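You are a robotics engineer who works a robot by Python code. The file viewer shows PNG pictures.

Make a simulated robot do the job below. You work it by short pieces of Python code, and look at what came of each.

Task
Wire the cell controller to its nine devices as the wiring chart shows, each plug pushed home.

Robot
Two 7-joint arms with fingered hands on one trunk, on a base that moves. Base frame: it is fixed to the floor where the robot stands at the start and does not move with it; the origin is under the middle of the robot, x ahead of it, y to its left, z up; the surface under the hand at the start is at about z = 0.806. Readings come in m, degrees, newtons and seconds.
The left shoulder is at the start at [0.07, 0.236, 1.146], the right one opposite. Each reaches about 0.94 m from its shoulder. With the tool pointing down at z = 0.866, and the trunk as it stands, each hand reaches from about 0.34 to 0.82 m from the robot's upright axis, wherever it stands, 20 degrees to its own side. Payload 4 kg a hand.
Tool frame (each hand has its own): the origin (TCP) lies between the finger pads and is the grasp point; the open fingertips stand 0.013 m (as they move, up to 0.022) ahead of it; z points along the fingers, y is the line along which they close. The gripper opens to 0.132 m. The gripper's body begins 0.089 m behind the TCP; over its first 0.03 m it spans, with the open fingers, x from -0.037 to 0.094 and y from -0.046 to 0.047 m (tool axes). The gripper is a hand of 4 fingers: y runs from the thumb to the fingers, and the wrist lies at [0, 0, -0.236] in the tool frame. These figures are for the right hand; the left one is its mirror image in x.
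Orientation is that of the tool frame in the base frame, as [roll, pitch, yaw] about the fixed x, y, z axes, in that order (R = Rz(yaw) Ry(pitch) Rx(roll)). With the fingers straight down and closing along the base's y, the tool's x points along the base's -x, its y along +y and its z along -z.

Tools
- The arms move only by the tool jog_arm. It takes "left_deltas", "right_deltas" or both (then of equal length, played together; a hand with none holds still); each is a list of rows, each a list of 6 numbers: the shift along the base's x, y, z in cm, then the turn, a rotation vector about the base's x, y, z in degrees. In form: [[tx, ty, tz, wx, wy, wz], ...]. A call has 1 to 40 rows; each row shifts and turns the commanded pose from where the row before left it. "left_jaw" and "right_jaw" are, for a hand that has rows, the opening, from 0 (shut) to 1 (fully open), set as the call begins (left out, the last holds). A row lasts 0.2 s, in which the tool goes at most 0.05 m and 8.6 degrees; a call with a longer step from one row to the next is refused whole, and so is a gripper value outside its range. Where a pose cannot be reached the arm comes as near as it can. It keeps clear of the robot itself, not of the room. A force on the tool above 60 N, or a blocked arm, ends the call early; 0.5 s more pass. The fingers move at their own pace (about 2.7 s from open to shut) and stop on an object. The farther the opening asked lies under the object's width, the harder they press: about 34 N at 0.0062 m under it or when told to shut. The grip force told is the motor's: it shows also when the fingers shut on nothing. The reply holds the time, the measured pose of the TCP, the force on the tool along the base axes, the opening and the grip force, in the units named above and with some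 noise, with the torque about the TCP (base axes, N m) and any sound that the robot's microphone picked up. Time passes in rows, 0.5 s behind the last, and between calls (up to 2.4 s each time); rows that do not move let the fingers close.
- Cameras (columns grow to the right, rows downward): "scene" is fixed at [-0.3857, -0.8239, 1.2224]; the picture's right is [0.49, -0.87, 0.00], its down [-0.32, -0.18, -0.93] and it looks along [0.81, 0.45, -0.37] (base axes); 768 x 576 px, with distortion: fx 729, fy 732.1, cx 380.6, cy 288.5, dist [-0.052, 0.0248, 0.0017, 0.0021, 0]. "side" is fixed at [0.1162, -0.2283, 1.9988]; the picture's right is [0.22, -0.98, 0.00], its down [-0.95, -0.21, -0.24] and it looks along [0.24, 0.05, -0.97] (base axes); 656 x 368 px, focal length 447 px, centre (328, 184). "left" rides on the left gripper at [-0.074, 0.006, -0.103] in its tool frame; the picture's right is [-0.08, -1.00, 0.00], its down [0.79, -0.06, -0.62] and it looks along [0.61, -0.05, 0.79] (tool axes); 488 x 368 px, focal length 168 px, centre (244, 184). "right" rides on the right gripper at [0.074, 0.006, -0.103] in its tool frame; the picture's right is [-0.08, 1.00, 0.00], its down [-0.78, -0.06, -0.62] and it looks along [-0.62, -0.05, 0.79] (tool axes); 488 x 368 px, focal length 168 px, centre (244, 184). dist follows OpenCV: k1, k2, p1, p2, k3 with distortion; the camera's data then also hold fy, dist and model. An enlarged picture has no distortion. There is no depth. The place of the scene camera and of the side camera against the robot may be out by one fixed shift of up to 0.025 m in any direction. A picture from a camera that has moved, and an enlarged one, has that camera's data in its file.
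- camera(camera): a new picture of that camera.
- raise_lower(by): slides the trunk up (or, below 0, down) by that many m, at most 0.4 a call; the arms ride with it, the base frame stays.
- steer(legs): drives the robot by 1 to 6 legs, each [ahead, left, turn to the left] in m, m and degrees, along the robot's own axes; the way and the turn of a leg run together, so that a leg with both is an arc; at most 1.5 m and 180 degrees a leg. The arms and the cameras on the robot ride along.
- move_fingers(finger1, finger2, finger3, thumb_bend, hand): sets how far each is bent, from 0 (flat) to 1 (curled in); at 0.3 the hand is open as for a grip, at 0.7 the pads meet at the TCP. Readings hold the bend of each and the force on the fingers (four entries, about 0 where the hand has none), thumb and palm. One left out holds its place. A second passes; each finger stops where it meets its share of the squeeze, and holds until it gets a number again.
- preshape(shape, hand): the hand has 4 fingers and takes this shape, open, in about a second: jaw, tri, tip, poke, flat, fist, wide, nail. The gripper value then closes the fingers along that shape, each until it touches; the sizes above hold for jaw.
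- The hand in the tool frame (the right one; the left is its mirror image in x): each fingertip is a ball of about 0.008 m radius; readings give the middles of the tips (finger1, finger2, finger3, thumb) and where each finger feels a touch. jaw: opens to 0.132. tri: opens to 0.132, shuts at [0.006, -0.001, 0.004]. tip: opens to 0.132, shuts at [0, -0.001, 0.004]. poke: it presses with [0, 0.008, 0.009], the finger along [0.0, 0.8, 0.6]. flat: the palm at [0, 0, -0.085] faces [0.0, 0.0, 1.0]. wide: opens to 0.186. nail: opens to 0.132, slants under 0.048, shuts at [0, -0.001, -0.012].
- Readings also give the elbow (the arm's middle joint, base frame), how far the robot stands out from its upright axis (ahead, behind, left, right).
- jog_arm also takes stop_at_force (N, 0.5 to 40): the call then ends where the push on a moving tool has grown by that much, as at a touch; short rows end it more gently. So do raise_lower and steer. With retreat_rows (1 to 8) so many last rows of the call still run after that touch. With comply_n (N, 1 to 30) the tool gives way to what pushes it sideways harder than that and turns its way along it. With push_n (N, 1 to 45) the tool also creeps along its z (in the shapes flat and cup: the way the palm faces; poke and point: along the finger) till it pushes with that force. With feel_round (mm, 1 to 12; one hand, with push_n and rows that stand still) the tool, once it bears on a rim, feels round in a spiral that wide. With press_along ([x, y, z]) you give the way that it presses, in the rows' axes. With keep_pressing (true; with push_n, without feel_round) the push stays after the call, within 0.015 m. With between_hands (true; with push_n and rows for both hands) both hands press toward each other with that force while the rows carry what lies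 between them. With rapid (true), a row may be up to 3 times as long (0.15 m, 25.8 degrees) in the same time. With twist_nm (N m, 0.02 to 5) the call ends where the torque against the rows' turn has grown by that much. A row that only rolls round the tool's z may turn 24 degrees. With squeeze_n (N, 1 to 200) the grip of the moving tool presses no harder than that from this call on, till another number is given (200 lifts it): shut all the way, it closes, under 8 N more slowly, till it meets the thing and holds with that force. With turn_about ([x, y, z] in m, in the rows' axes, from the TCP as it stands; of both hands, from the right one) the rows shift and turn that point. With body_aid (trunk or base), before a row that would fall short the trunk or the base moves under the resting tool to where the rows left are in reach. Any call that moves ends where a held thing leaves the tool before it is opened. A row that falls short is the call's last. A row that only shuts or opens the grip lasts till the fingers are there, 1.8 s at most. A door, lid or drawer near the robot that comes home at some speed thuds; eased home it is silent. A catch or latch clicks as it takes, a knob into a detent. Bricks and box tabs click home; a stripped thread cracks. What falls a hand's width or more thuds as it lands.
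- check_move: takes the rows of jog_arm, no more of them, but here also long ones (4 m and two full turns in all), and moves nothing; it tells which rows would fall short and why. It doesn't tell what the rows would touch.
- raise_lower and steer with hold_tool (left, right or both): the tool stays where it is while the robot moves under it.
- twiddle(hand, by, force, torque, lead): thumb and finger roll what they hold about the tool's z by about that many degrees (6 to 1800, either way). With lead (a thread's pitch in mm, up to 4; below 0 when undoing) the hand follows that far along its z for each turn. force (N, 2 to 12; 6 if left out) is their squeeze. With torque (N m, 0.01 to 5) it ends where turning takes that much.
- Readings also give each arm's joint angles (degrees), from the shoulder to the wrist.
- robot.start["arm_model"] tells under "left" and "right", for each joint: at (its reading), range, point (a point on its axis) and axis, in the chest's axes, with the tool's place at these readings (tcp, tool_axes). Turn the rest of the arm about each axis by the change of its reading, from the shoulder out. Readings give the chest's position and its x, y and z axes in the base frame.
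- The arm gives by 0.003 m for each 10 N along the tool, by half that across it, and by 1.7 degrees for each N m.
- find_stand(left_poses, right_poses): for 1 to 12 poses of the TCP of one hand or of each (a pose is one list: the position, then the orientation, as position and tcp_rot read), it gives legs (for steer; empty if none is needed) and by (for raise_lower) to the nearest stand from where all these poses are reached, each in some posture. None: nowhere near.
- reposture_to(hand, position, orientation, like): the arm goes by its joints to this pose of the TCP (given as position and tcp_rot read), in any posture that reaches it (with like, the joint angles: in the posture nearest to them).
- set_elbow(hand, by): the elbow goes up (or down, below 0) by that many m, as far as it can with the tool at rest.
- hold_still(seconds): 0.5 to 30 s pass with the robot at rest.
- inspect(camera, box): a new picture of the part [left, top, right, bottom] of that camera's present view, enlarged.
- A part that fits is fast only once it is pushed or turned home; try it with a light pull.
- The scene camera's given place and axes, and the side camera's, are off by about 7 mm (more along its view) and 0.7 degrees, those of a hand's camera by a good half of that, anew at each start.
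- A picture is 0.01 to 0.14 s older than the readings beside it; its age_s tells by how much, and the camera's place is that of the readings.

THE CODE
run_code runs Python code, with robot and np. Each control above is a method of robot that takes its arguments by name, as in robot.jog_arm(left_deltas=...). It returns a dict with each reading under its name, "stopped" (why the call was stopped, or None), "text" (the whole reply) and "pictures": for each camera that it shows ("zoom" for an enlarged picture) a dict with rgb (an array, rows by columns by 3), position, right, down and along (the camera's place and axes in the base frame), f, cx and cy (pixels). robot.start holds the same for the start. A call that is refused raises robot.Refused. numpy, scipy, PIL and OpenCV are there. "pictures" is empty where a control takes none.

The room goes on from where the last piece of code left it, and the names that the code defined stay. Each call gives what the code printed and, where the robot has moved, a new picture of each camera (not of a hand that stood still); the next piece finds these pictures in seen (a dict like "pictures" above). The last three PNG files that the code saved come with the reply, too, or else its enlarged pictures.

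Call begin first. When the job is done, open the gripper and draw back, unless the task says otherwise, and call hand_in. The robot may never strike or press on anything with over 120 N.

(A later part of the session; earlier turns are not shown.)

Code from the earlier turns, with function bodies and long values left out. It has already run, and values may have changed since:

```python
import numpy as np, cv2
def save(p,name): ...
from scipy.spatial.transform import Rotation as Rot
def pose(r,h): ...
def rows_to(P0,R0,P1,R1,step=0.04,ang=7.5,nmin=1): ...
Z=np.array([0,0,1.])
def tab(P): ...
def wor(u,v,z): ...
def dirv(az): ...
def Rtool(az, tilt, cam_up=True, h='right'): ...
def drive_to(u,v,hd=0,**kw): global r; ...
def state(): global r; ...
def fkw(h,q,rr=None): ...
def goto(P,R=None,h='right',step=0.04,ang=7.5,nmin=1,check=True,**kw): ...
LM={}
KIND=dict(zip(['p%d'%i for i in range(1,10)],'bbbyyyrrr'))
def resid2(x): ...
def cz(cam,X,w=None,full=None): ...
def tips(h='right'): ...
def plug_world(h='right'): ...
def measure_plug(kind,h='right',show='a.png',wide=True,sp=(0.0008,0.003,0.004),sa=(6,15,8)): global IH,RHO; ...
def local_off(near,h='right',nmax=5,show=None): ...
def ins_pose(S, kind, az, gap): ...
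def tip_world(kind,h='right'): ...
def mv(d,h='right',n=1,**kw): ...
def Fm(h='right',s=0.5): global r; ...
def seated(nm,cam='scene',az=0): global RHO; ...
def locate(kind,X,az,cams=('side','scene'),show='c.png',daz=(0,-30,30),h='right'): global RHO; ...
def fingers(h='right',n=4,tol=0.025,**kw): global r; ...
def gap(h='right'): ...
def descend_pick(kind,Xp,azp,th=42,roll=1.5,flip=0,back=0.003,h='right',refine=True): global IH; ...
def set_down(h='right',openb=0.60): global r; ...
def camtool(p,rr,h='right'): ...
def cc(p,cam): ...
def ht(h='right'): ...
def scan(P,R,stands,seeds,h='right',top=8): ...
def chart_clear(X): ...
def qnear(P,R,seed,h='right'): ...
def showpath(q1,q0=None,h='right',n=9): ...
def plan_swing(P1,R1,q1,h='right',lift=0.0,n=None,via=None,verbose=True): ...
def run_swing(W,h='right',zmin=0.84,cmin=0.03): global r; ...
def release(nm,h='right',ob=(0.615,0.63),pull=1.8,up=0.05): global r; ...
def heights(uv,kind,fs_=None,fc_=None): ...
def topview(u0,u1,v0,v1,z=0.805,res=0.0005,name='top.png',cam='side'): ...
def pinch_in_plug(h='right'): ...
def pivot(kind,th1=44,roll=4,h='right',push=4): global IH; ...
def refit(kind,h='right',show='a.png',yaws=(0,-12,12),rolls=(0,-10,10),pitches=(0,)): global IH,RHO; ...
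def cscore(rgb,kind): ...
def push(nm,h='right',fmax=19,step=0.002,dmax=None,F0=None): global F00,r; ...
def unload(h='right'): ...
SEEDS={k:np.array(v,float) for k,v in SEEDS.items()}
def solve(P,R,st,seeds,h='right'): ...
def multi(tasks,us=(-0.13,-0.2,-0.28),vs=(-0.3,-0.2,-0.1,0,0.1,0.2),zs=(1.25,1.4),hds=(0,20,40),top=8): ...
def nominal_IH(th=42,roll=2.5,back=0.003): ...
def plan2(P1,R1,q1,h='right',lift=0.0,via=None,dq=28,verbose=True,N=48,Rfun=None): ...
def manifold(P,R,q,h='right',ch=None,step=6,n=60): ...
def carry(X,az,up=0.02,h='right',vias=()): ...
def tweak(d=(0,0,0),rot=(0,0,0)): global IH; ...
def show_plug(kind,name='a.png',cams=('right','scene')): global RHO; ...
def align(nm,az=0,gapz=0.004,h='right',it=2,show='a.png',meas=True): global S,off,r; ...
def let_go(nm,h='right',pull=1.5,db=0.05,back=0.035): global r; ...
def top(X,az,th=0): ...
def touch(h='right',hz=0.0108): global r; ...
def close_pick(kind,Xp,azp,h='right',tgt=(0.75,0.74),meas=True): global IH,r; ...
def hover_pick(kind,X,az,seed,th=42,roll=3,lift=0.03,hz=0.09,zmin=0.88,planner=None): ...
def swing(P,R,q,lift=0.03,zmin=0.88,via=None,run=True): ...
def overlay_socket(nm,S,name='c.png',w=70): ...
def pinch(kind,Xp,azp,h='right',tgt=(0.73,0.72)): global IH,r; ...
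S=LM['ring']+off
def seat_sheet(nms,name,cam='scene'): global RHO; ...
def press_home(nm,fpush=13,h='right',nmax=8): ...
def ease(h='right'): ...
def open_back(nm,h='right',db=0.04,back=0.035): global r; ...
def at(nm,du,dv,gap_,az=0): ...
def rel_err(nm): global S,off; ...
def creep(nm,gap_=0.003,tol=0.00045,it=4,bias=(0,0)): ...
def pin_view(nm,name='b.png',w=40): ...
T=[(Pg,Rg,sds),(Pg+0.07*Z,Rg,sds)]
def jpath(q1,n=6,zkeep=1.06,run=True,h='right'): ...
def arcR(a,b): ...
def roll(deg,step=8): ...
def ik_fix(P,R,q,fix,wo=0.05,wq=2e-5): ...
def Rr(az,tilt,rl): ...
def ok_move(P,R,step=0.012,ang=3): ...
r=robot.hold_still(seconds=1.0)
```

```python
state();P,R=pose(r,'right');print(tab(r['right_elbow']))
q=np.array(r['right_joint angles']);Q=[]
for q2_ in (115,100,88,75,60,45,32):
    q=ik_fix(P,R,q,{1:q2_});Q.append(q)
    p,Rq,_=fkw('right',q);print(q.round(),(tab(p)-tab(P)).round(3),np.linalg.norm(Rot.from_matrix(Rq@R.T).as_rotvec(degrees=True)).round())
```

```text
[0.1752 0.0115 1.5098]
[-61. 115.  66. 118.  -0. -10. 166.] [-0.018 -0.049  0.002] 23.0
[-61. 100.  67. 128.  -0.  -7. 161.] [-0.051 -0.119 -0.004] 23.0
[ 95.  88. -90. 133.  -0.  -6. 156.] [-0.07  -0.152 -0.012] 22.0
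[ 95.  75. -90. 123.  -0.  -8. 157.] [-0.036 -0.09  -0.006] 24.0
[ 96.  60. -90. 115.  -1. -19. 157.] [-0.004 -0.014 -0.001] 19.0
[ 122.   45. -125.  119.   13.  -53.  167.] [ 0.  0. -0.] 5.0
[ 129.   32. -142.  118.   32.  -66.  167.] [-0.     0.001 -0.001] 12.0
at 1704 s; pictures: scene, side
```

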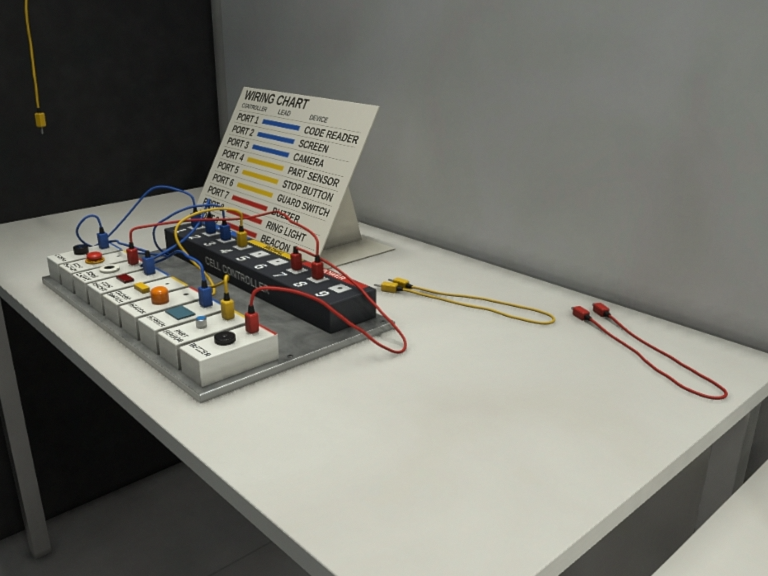

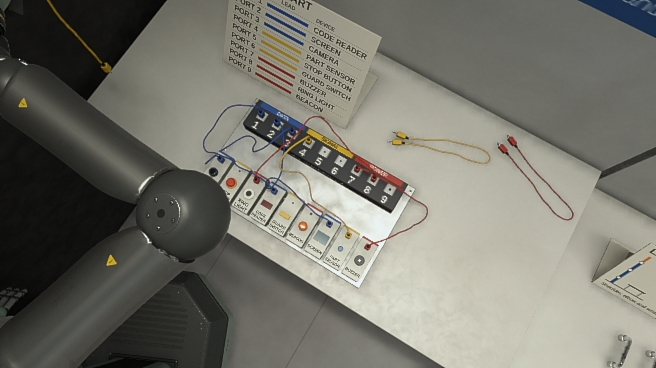

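```python
r=robot.raise_lower(by=-0.18,stop_at_force=6);print(r['stopped'],tab(r['right_position']))
r=robot.hold_still(seconds=3)
topview(0.18,0.62,0.2,0.72,res=0.0006,name='top.png')
z=cz('scene',wor(0.38,0.56,0.84),128);save(z,'b.png')
```

```text
None [0.3712 0.5313 1.2986]
at 1719 s; pictures: scene, right, left, side, top.png, b.png
```

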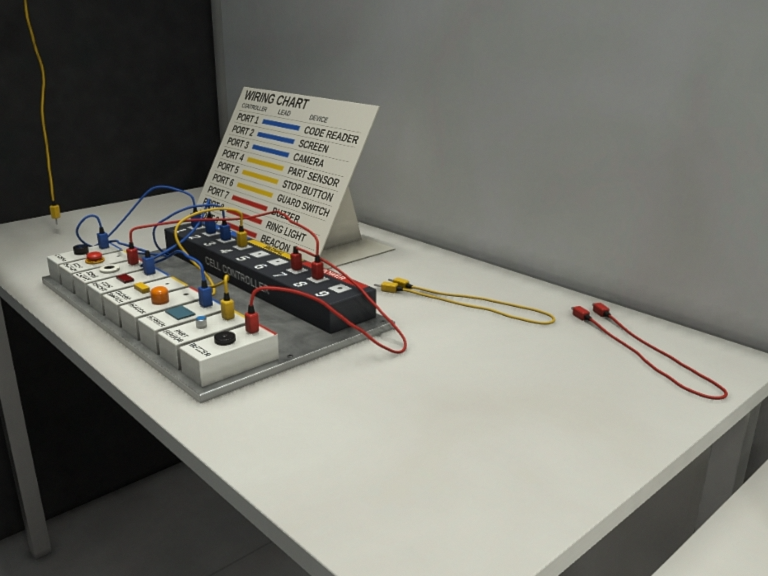

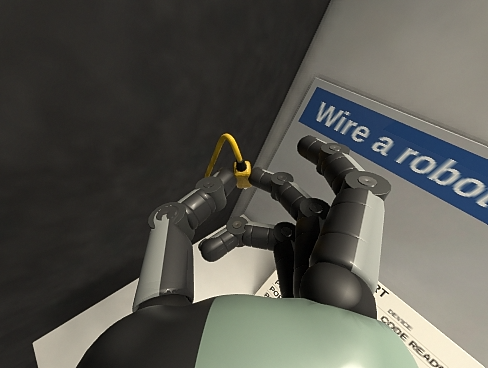

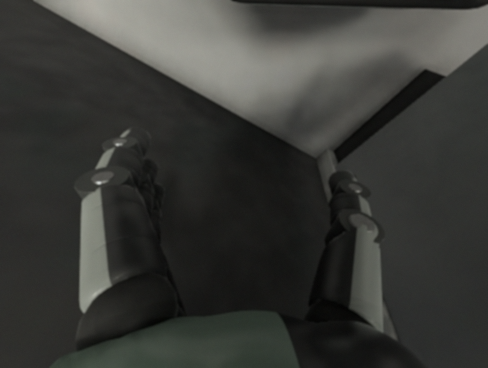

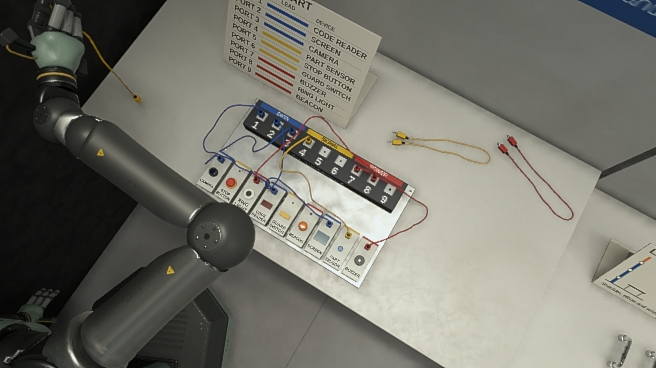

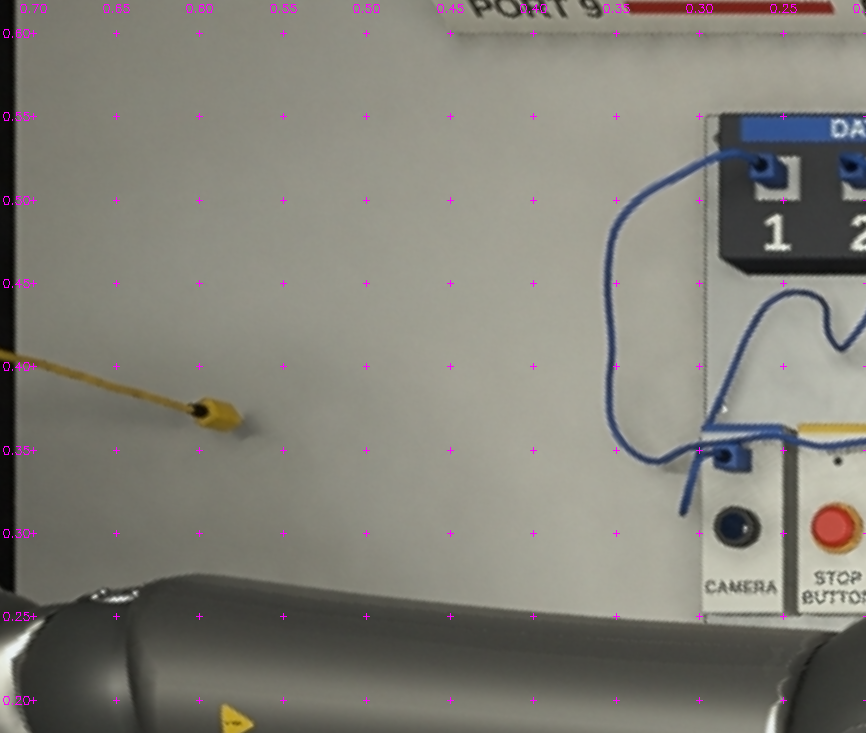

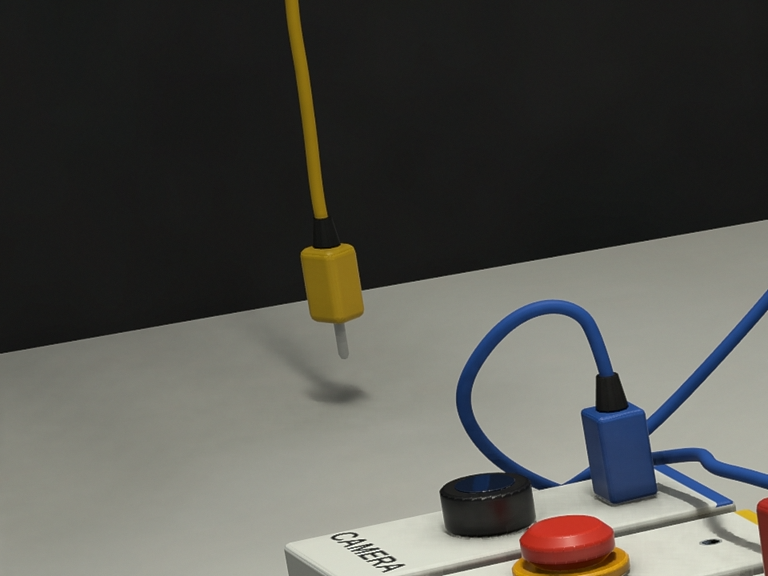

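```python
print(ok_move(wor(0.37,0.44,1.24),Rr(38,90,-30),step=0.008))
goto(wor(0.37,0.44,1.24),Rr(38,90,-30),step=0.008,ang=3);print(r['right_joint angles'])
goto(wor(0.37,0.30,1.12),Rr(25,75,-25),step=0.01,ang=3);print(r['right_joint angles'],tab(r['right_elbow']))
```

```text
(True, 'every row is in reach\nright fingertips at the last pose, as now bent (base frame): [[0.506, 0.271, 1.285], [0.497, 0.29, 1.246], [0.445, 0.292, 1.209]')
[-54.7, 120.5, 48.3, 129.5, 11.0, -51.3, 160.2]
[-48.6, 101.2, 37.1, 137.6, -7.0, -53.7, 169.9] [ 0.0765 -0.1349  1.2768]
at 1727 s; pictures: scene, right, side
```

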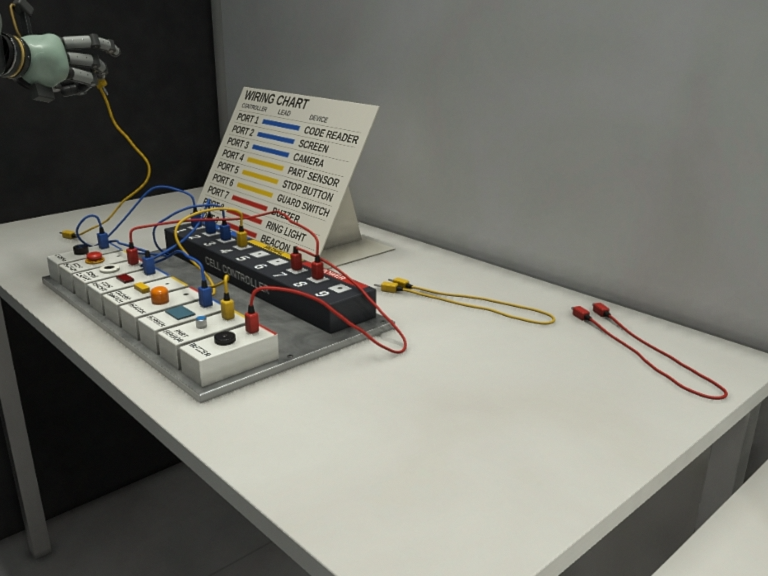

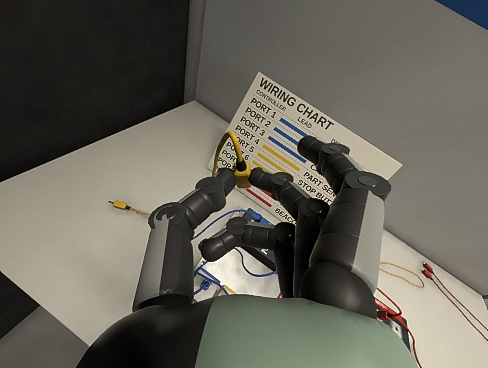

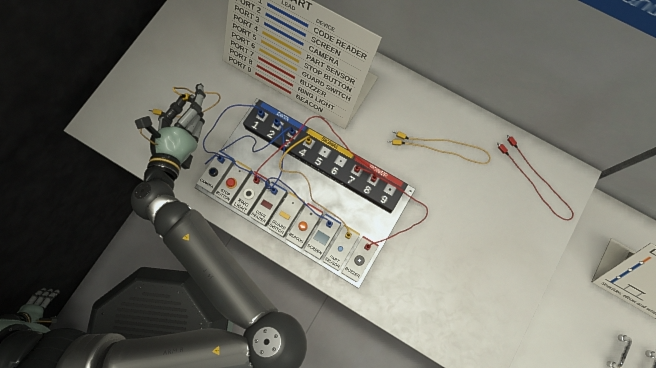

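```python
print(ok_move(wor(0.35,0.27,1.09),Rr(15,65,-40)))
goto(wor(0.35,0.27,1.09),Rr(15,65,-40),step=0.01,ang=3);print(r['right_joint angles'])
r=robot.raise_lower(by=0.17,hold_tool='right');print(r['stopped'],r['chest position'],r['right_joint angles'],tab(r['right_position']),tab(r['right_elbow']))
T=[(*at('stop',0,0,0.07,7),[SEEDS['ins0d']]),(*at('stop',0,0,-0.014,7),[SEEDS['ins0d']])]
o=multi(T,us=(-0.31,-0.34),vs=(0.26,0.32),zs=(1.35,1.42),hds=(5,14,25),top=8)
```

```text
(False, 'right hand would fall short: row 2, 3, 4, 5, 6 (row 2: joint 1, 7 at its end (1 is at the shoulder); short by 0.007 m and 3.0 degrees; another posture')
Traceback (most recent call last):
  File "code268", line 2, in <module>
    goto(wor(0.35,0.27,1.09),Rr(15,65,-40),step=0.01,ang=3);print(r['right_joint angles'])
    ~~~~^^^^^^^^^^^^^^^^^^^^^^^^^^^^^^^^^^^^^^^^^^^^^^^^^^^
  File "code15", line 16, in goto
    if 'fall short' in t: raise RuntimeError(t)
                          ^^^^^^^^^^^^^^^^^^^^^
RuntimeError: right hand would fall short: row 2, 3, 4, 5, 6 (row 2: joint 1, 7 at its end (1 is at the shoulder); short by 0.007 m and 3.0 degrees; another posture of the arm reaches the last pose; with body_aid the robot looks for a place from which the rows are in reach)
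right fingertips at the last pose, as now bent (base frame): [[0.442, 0.12, 1.134], [0.423, 0.135, 1.097], [0.364, 0.151, 1.081], [0.418, 0.155, 1.082]]
at 1727 s; pictures: scene, side
```

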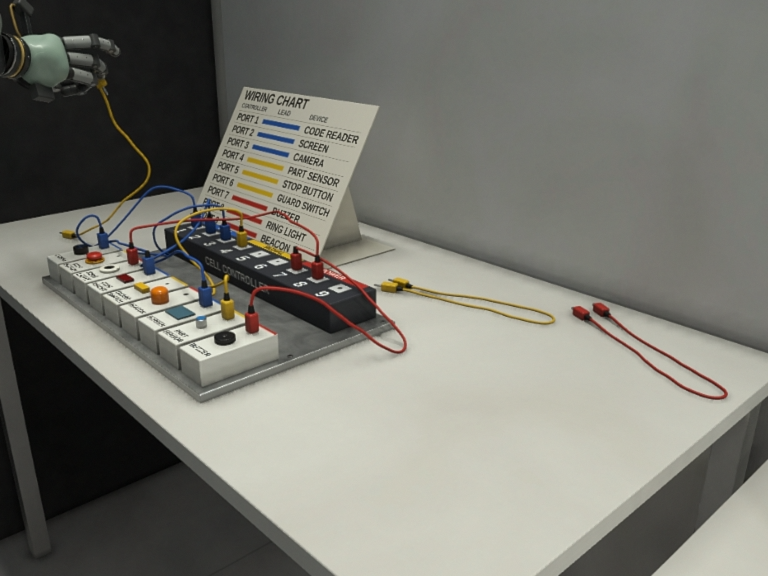

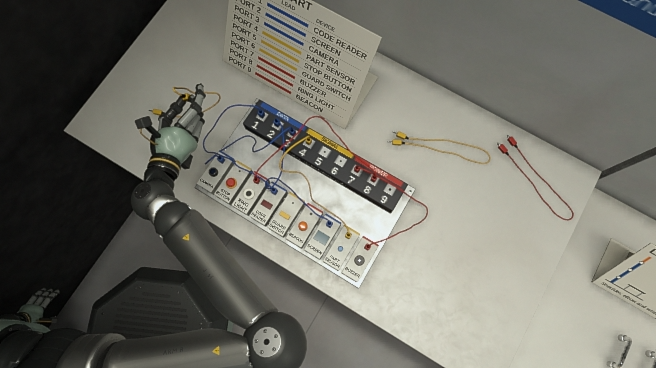

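```python
state();P,R=pose(r,'right');R=Rr(25,75,-25);q=np.array(r['right_joint angles']);Q=[]
for q1_,q2_ in [(-20,92),(10,82),(25,65),(25,48),(20,32)]:
    qs=q.copy();qs[2]=q[2]+(q[0]-q1_)*0.9
    q=ik_fix(P,R,qs,{0:q1_,1:q2_});Q.append(q)
    p,Rq,pts=fkw('right',q);print(q.round(),(tab(p)-tab(P)).round(3),np.linalg.norm(Rot.from_matrix(Rq@R.T).as_rotvec(degrees=True)).round(),'elbow',tab(pts[3]).round(2))
def mkW(Q):
    Wq=[];qp=np.array(r['right_joint angles'])
    for q in Q:
        z_,c_,d_=jpath('right',q,qp,n=7);qp=q;Wq.append((*fkw('right',q)[:2],q,z_,c_));print(round(z_,3),round(c_,3),round(d_,3))
    return Wq
Wq=mkW(Q)
```

```text
[-20.  92.   8. 134.  -2. -32. 159.] [-0.002 -0.004  0.001] 12.0 elbow [ 0.04 -0.16  1.25]
[ 10.  82. -19. 135.  -6. -42. 152.] [-0.001 -0.002  0.   ] 7.0 elbow [ 0.04 -0.16  1.19]
[ 25.  65. -17. 136. -44. -59. 167.] [0.    0.001 0.   ] 4.0 elbow [ 0.07 -0.11  1.11]
[ 25.  48.  -4. 135. -70. -63. 167.] [0.001 0.001 0.001] 8.0 elbow [ 0.08 -0.04  1.04]
[ 20.  32.  11. 134. -76. -61. 157.] [-0.  0.  0.] 4.0 elbow [0.05 0.02 0.98]
1.084 0.282 0.009
1.084 0.282 0.012
1.033 0.288 0.008
0.962 0.301 0.004
0.898 0.297 0.006
at 1728 s; pictures: scene, side
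```

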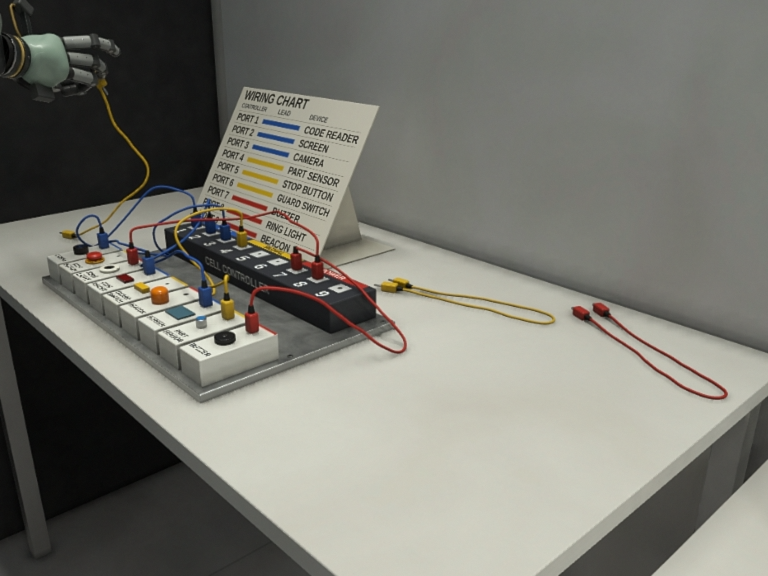

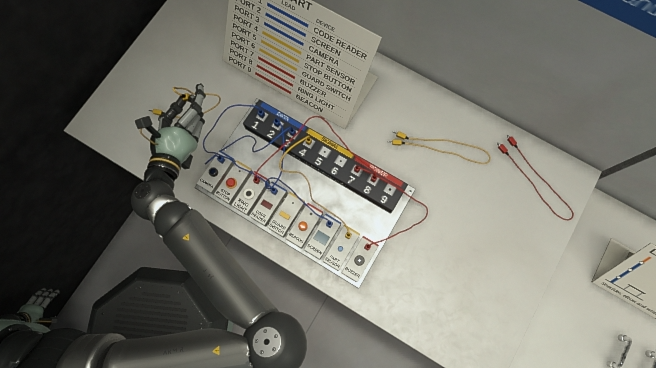

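```python
run_swing(Wq[:4],zmin=0.95)
r=robot.raise_lower(by=0.17,hold_tool='right');print(r['stopped'],r['chest position'],r['right_joint angles'],tab(r['right_position']),tab(r['right_elbow']))
T=[(*at('stop',0,0,0.07,7),[SEEDS['ins0d']]),(*at('stop',0,0,-0.014,7),[SEEDS['ins0d']])]
o=multi(T,us=(-0.31,-0.34),vs=(0.26,0.32),zs=(1.35,1.41),hds=(5,14,25),top=8)
```

```text
Traceback (most recent call last):
  File "code270", line 1, in <module>
    run_swing(Wq[:4],zmin=0.95)
    ~~~~~~~~~^^^^^^^^^^^^^^^^^^
  File "code77", line 24, in run_swing
    r=robot.reposture_to(hand=h,position=[float(x) for x in P],orientation=[float(x) for x in ori(R)],like=[float(x) for x in q])
Refused: it found no way there; nothing moved
at 1734 s; pictures: scene, right, side
```

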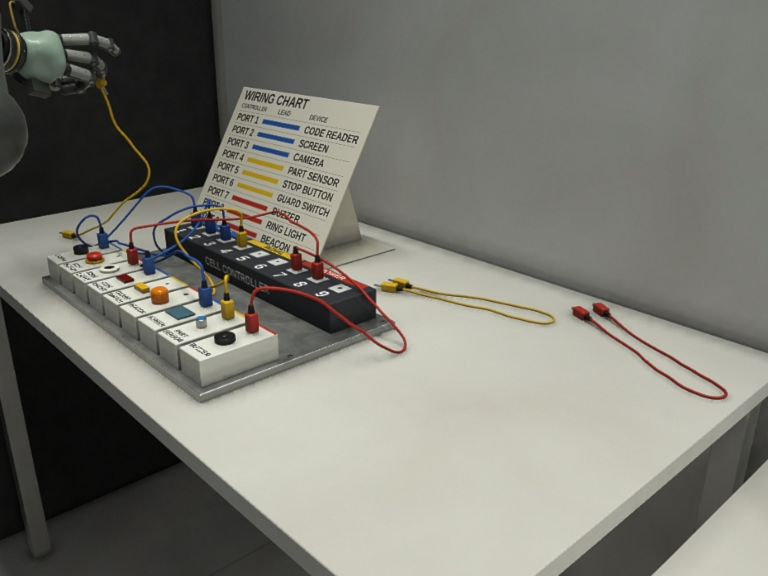

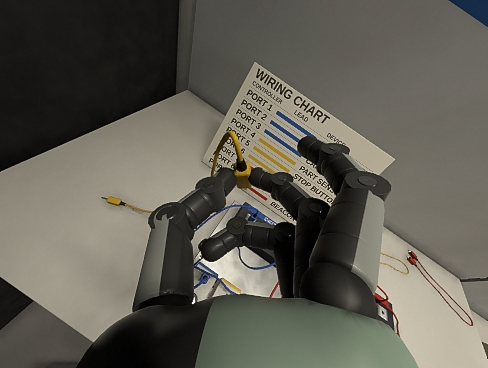

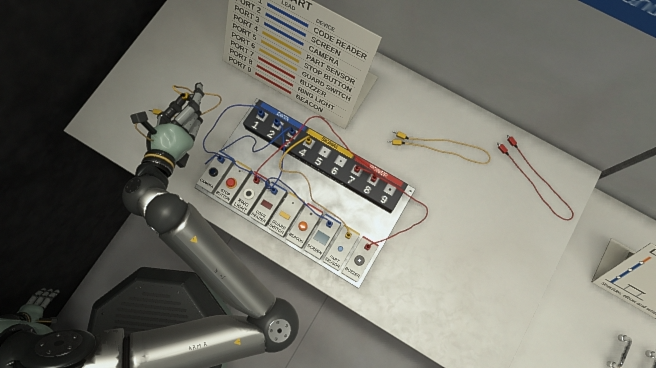

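```python
state();print(r['right_joint angles'],tab(r['right_position']),r['right_finger forces'])
r=robot.raise_lower(by=0.17,hold_tool='right');print(r['stopped'],r['chest position'],r['right_joint angles'],tab(r['right_position']),tab(r['right_elbow']))
T=[(*at('stop',0,0,0.07,7),[SEEDS['ins0d']]),(*at('stop',0,0,-0.014,7),[SEEDS['ins0d']])]
o=multi(T,us=(-0.31,-0.34),vs=(0.26,0.32),zs=(1.35,1.41),hds=(5,14,25),top=8)
```

```text
[29.4, 65.5, -18.5, 136.7, -50.3, -59.2, 173.6] [0.3724 0.3014 1.1187] [0.0, 13.8, 0.0, 0.1, 13.9, 0.0]
None [-0.1842, 0.4001, 1.4043] [4.7, 58.8, -37.4, 125.4, 28.2, -46.7, 108.5] [0.3713 0.3011 1.1191] [ 0.0186 -0.1067  1.2096]
35 (-0.31, 0.32, 1.41, 14) [-4, 12, -11, 108, 14, -57, 100] [-5, 12, -13, 95, 13, -44, 105]
35 (-0.34, 0.26, 1.41, 25) [-5, 13, -8, 108, 24, -58, 99] [-5, 12, -9, 94, 20, -45, 105]
34 (-0.34, 0.32, 1.41, 14) [0, 11, -9, 103, 10, -57, 101] [0, 11, -11, 90, 10, -44, 105]
34 (-0.34, 0.32, 1.41, 25) [-10, 12, 5, 110, 7, -57, 104] [-10, 13, 1, 97, 9, -44, 108]
33 (-0.31, 0.26, 1.35, 14) [5, 13, -26, 111, 39, -67, 87] [1, 11, -23, 101, 27, -55, 98]
33 (-0.31, 0.26, 1.41, 14) [1, 12, -23, 104, 29, -58, 96] [0, 10, -23, 91, 23, -46, 103]
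33 (-0.34, 0.26, 1.35, 14) [8, 10, -21, 107, 31, -67, 90] [4, 10, -20, 96, 22, -54, 100]
32 (-0.31, 0.26, 1.41, 25) [-8, 15, -12, 112, 29, -58, 98] [-9, 13, -12, 99, 24, -46, 105]
at 1737 s; pictures: scene, left, side
```

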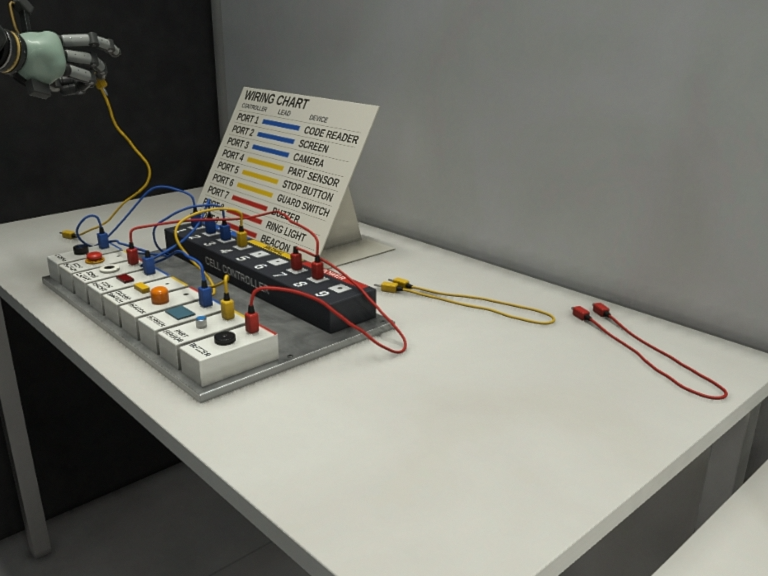

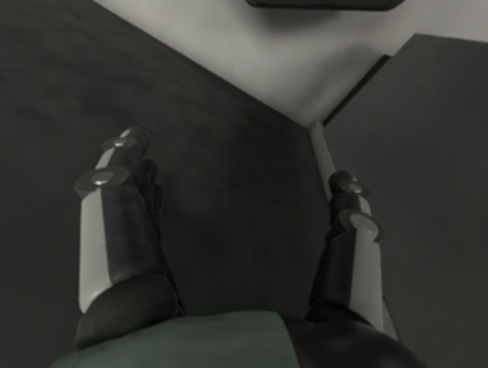

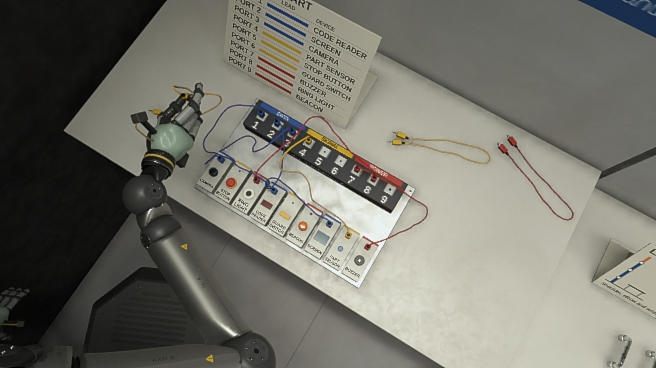

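```python
drive_to(-0.315,0.32,14,hold_tool='right')
P,R=at('stop',0,0.02,0.12,0)
q=qnear(P,R,[-4,12,-11,108,14,-57,100]);print(q.round())
W=swing(P,R,q,lift=0.0,zmin=0.95,run=False);print([w[2].round().astype(int).tolist() for w in W])
goto(wor(0.345,0.25,1.05),Rr(10,58,-8),step=0.01,ang=3);print(r['right_joint angles'])
W=swing(P,R,q,lift=0.0,zmin=0.95)
fingers(finger3=0.0,finger1=0.3,n=6);print(r['right_bend'],r['right_finger forces'],r['right_fingertips'])
measure_plug('y',wide=False,sp=(0.0003,0.003,0.004))
```

```text
base [-0.3111  0.3201  0.    ] 13.7 None
[  6.  16. -28. 111.  48. -68.  87.]
roll 38 rest 0 zmin 0.989 chart 0.305 margin 32
plan2 2 step 28 end 0 zmin 0.989 chart 0.305 True
plan_swing 2 step 24 end 0 zmin 0.989 chart 0.306 True
[[6, 18, -28, 112, 43, -67, 90], [6, 16, -28, 111, 48, -68, 87]]
[9.3, 37.7, -35.6, 117.9, 17.5, -60.8, 118.5]
roll 15 rest 0 zmin 0.989 chart 0.318 margin 32
plan2 2 step 28 end 0 zmin 0.989 chart 0.318 True
plan_swing 2 step 19 end 0 zmin 0.989 chart 0.318 True
swung [5.9, 16.5, -28.6, 111.5, 50.3, -68.3, 85.7] [0.0, 13.5, 0.0, 0.0, 13.6, 0.0]
[0.3, 0.67, 0.01, 0.7] [0.1, 13.7, 0.0, 0.1, 13.6, 0.0] [[0.0227, 0.0741, 0.0055], [0.0004, 0.013, 0.0037], [-0.0232, 0.1031, -0.0135], [0.0, -0.0133, 0.0055]]
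fit 1 d [ 0.2 -0.1  1.7] rot [ -0.7 -17.7   1.5] off [] rms 0.167
in hand [-0.4  2.1  8.6] phi 64.8 axis [-0.308 -0.028 -0.951]
at 1750 s; pictures: scene, right, left, side, a.png
```

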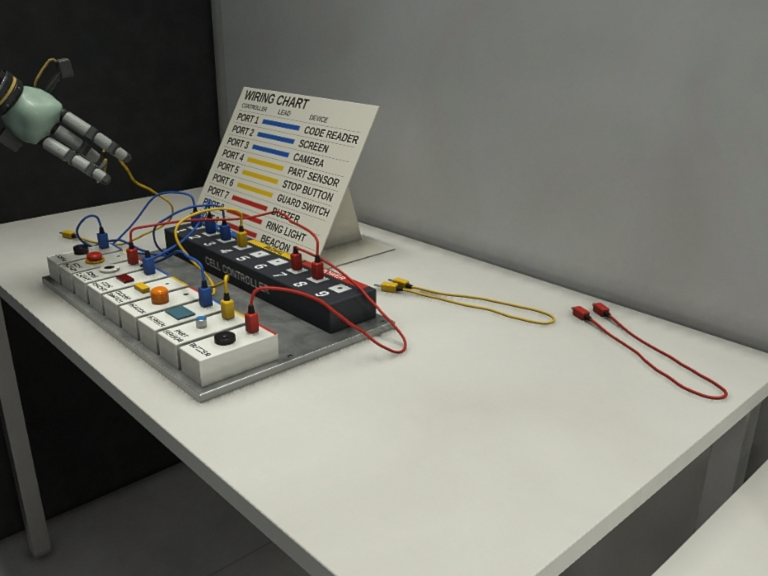

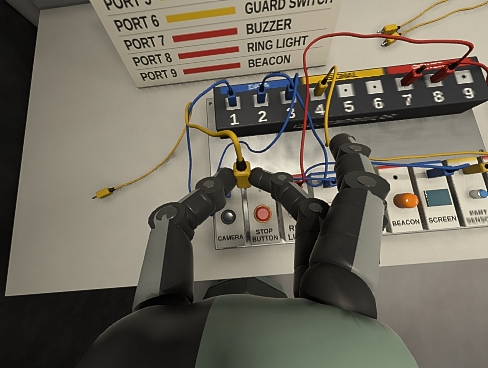

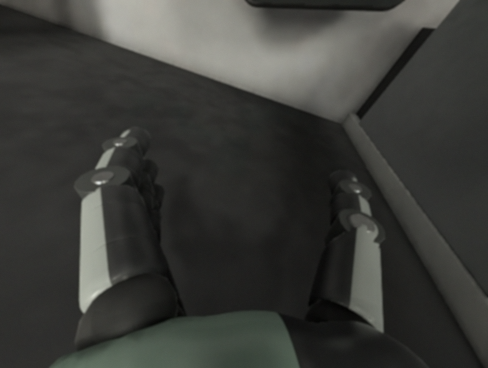

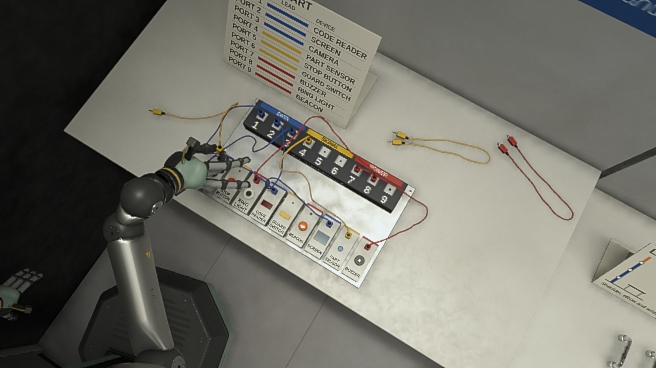

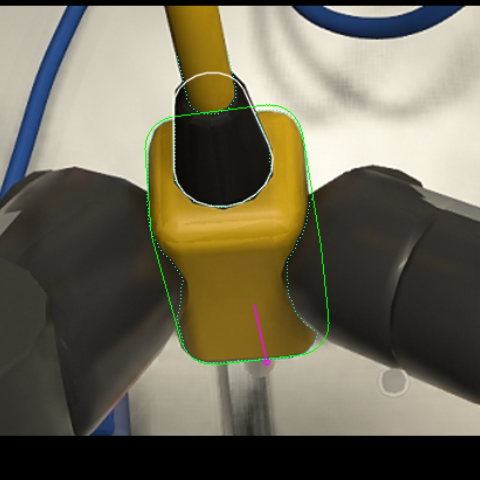

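```python
def lean_pose(nm,az,gap_,lean,du=0,dv=0):
    # as ins_pose, then the whole hand is made steeper by lean degrees about the pin tip
    S_=LM[nm]+wor(du,dv,0)-wor(0,0,0);P,R=ins_pose(S_,KIND[nm],az,gap_);T=S_+gap_*Z
    M=Rot.from_rotvec(np.radians(lean)*dirv(az+90)).as_matrix()
    return T+M@(P-T),M@R
def tilt_now(): return np.degrees(np.arccos(-pose(r,'right')[1][2,2]))
measure_plug('y',wide=True);show_plug('y','b.png')
P,R=lean_pose('stop',2,0.05,8,du=-0.008);print('tilt',np.degrees(np.arccos(-R[2,2])))
goto(P,R,step=0.01,ang=3,stop_at_force=4);print(r['stopped'],r['right_joint angles'],tips('right').round(3))
z=cz('scene',LM['stop']+0.03*Z,140);save(z,'c.png')
```

```text
fit 1 d [ 1.1 -0.4 -0.6] rot [ 2.8 -0.4 -1.6] off [] rms 0.16
in hand [-1.2  1.7  9.6] phi 65.2 axis [-0.314 -0.    -0.949]
tilt 57.20428970684275
None [-8.1, 14.8, -18.0, 105.2, 25.3, -40.4, 101.0] [[0.344 0.131 0.946]
 [0.328 0.191 0.928]
 [0.305 0.1   0.917]
 [0.328 0.218 0.927]]
at 1754 s; pictures: scene, right, side, a.png, b.png, c.png
```

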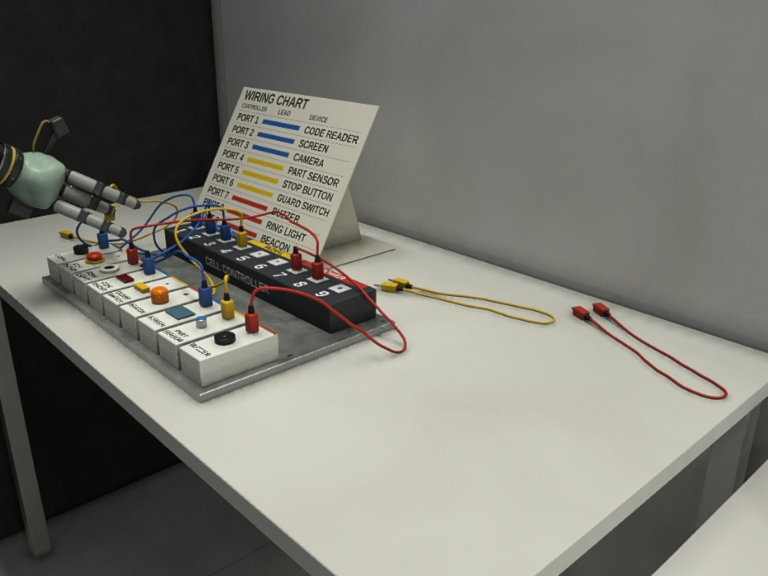

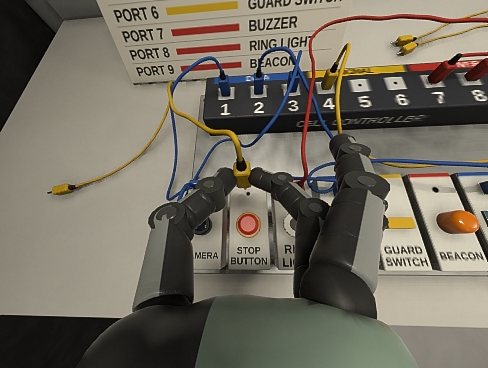

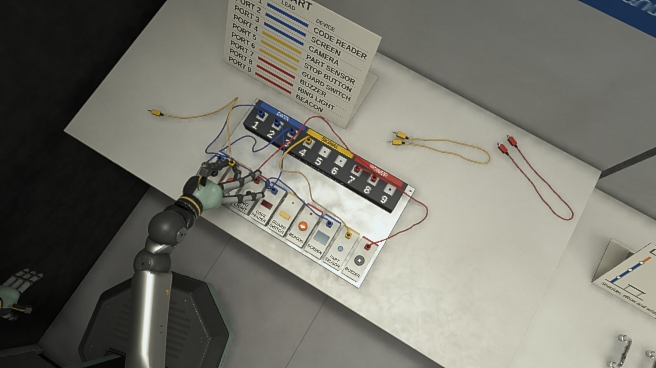

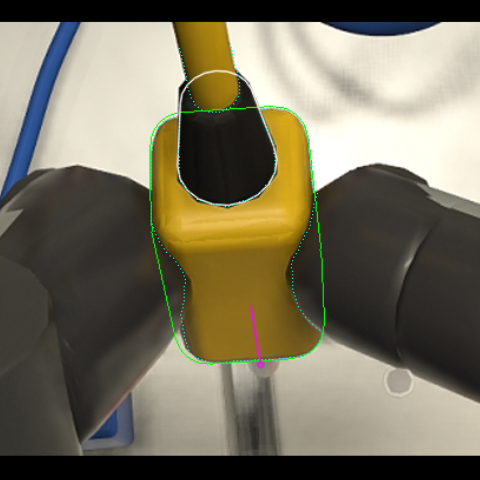

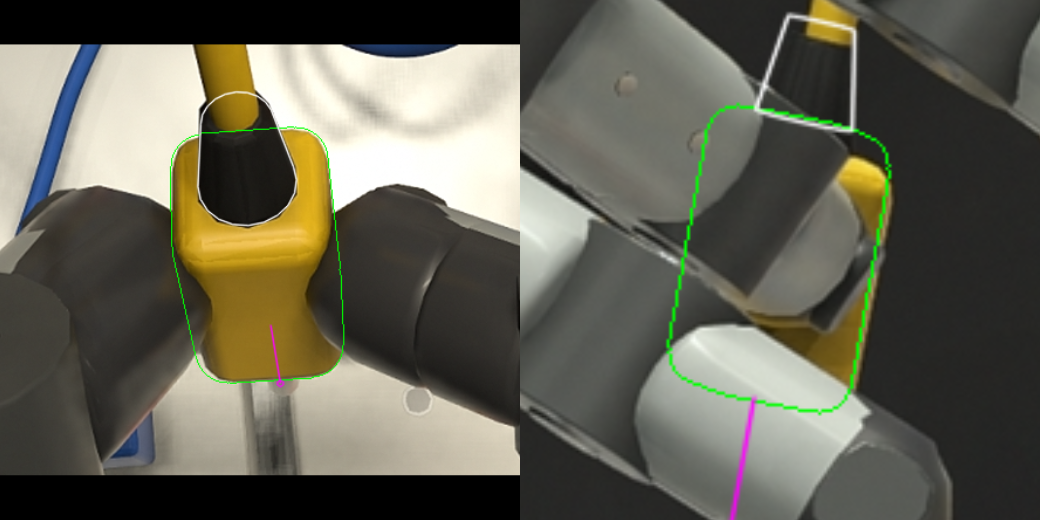

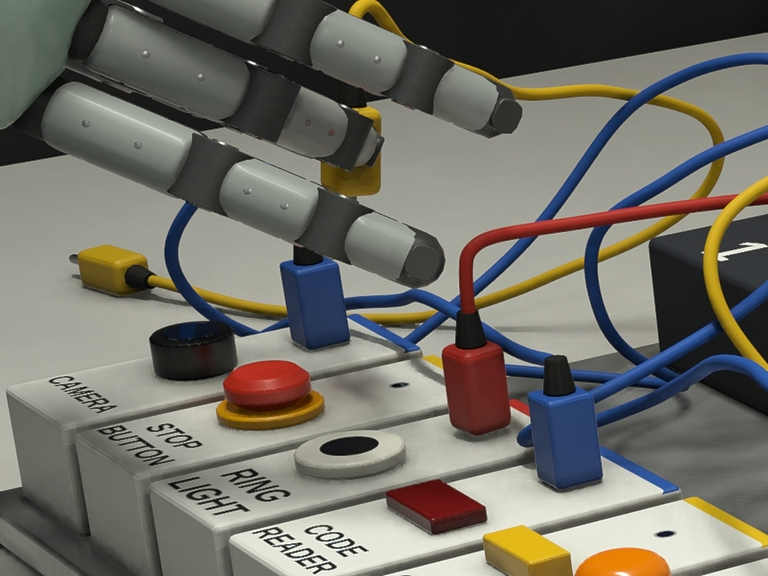

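```python
fingers(finger1=0.26)
goto(*lean_pose('stop',2,0.02,8,du=-0.004),step=0.008,ang=3,stop_at_force=3);print(r['stopped'],r['right_finger forces'])
rel_err('stop');overlay_socket('stop',S,'a.png')
creep('stop',0.004);overlay_socket('stop',S,'c.png');print(r['right_finger forces'],tips('right').round(3))
z=cz('scene',LM['stop']+0.015*Z,128);save(z,'b.png')
```

```text
None [0.1, 13.6, 0.0, 0.0, 13.5, 0.1]
offset [-0.  -0.4 -0.7] ['stop', 'guard', 'beacon', 'p5'] rms 0.22
  err [-2.5  0.5 21.8]
offset [-0.  -0.3 -0.8] ['stop', 'guard', 'beacon', 'p5'] rms 0.21
  err [-2.6  0.4 21.8]
offset [ 0.5 -1.6 -0. ] ['guard', 'p5'] rms 0.24
  err [-1.3  0.4  5. ]
offset [ 1.  -0.9 -1.4] ['guard', 'p5'] rms 0.24
  err [ 0.2 -0.   4.2]
[0.0, 13.5, 0.1, 0.1, 13.7, 0.0] [[0.354 0.126 0.901]
 [0.339 0.191 0.882]
 [0.315 0.099 0.871]
 [0.339 0.217 0.881]]
at 1760 s; pictures: scene, right, side, a.png, c.png, b.png
```

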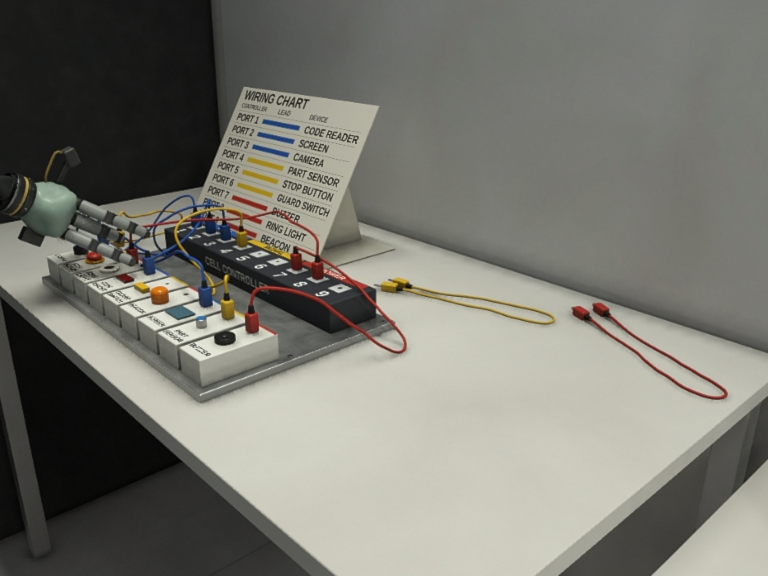

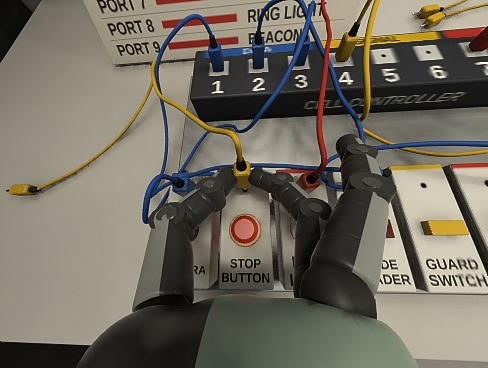

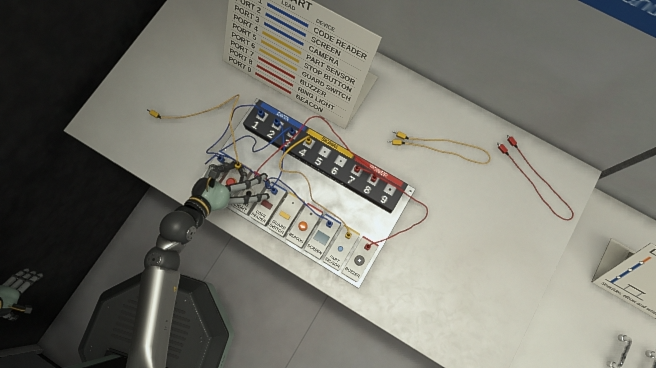

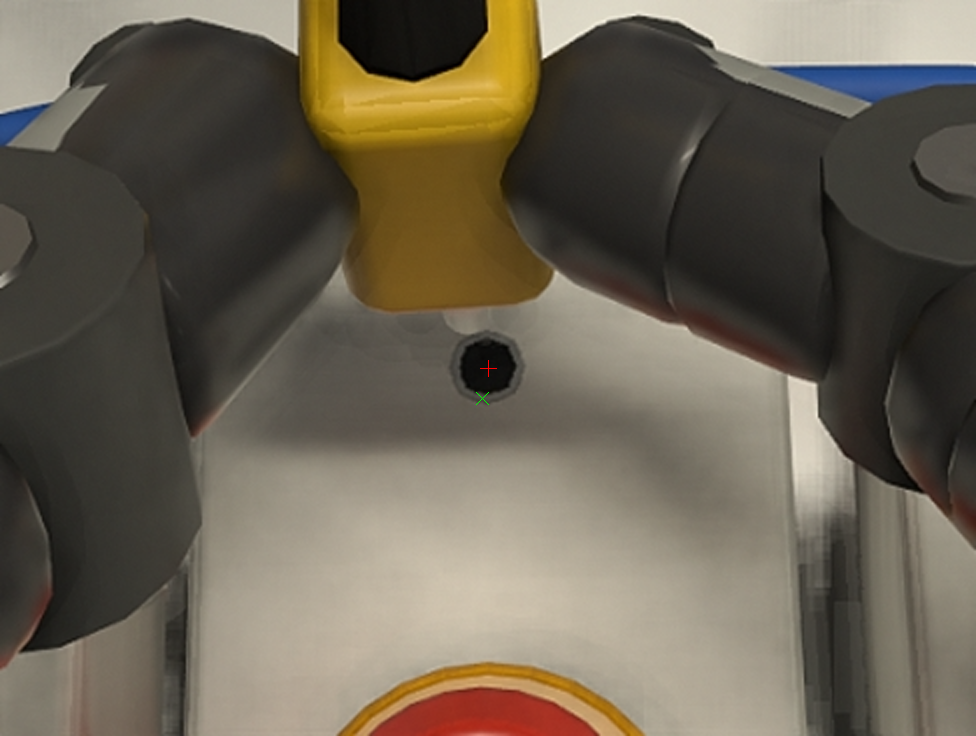

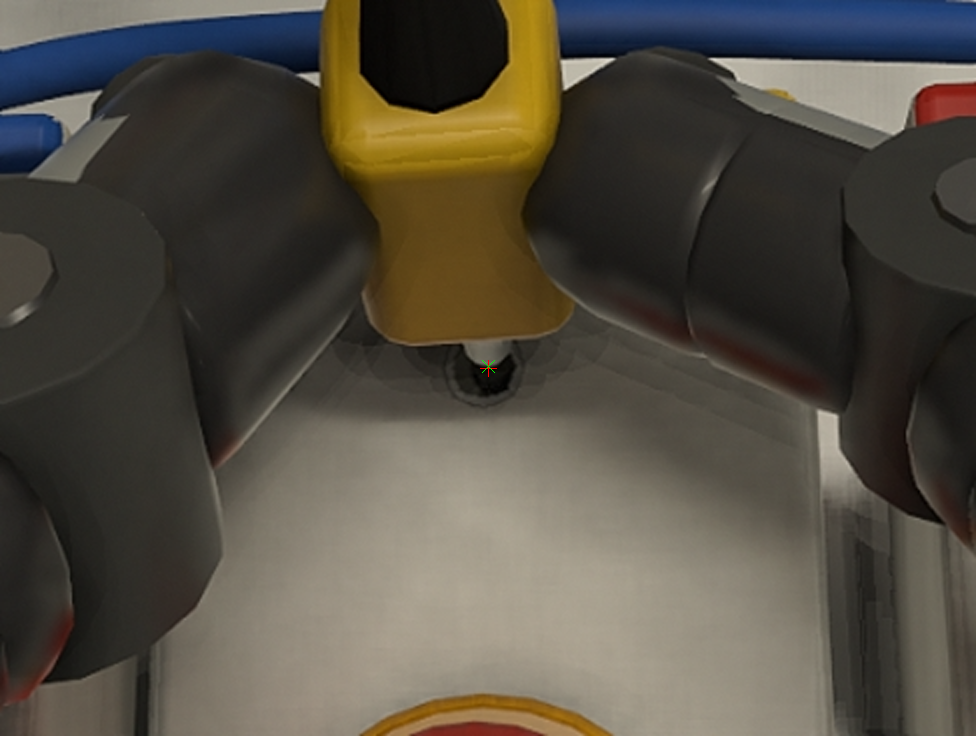

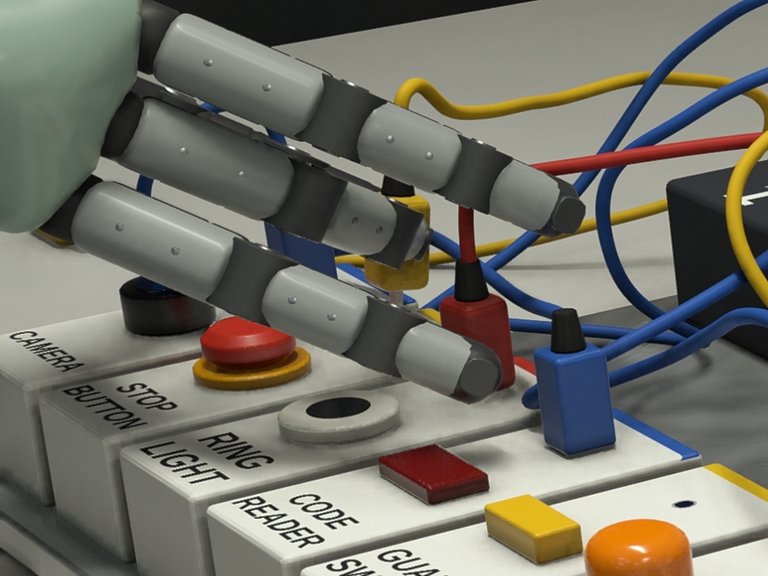

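```python
F00=Fm()
mv(wor(-0.0002,0.0003,-0.002)-wor(0,0,0))
for i in range(5):
    mv(-0.0012*Z,stop_at_force=4);f_=Fm()-F00
    d=-(tab(tip_world('y')-S)[2])*1000;print('d %.1f'%d,f_.round(1),r['right_finger forces'],tips('right')[2].round(3))
    if d>2.6 or f_[2]>3.5: break
overlay_socket('stop',S,'c.png')
```

```text
d -1.7 [0.3 0.8 0.7] [0.1, 13.3, 0.0, 0.0, 14.1, 0.0] [0.314 0.099 0.869]
d 1.1 [-0.2  1.3  2.4] [0.0, 13.4, 0.0, 0.0, 14.6, 0.0] [0.314 0.098 0.866]
d 1.3 [0.  1.  3.9] [0.1, 13.7, 0.1, 0.0, 14.4, 0.1] [0.314 0.099 0.866]
at 1765 s; pictures: scene, right, side, c.png
```

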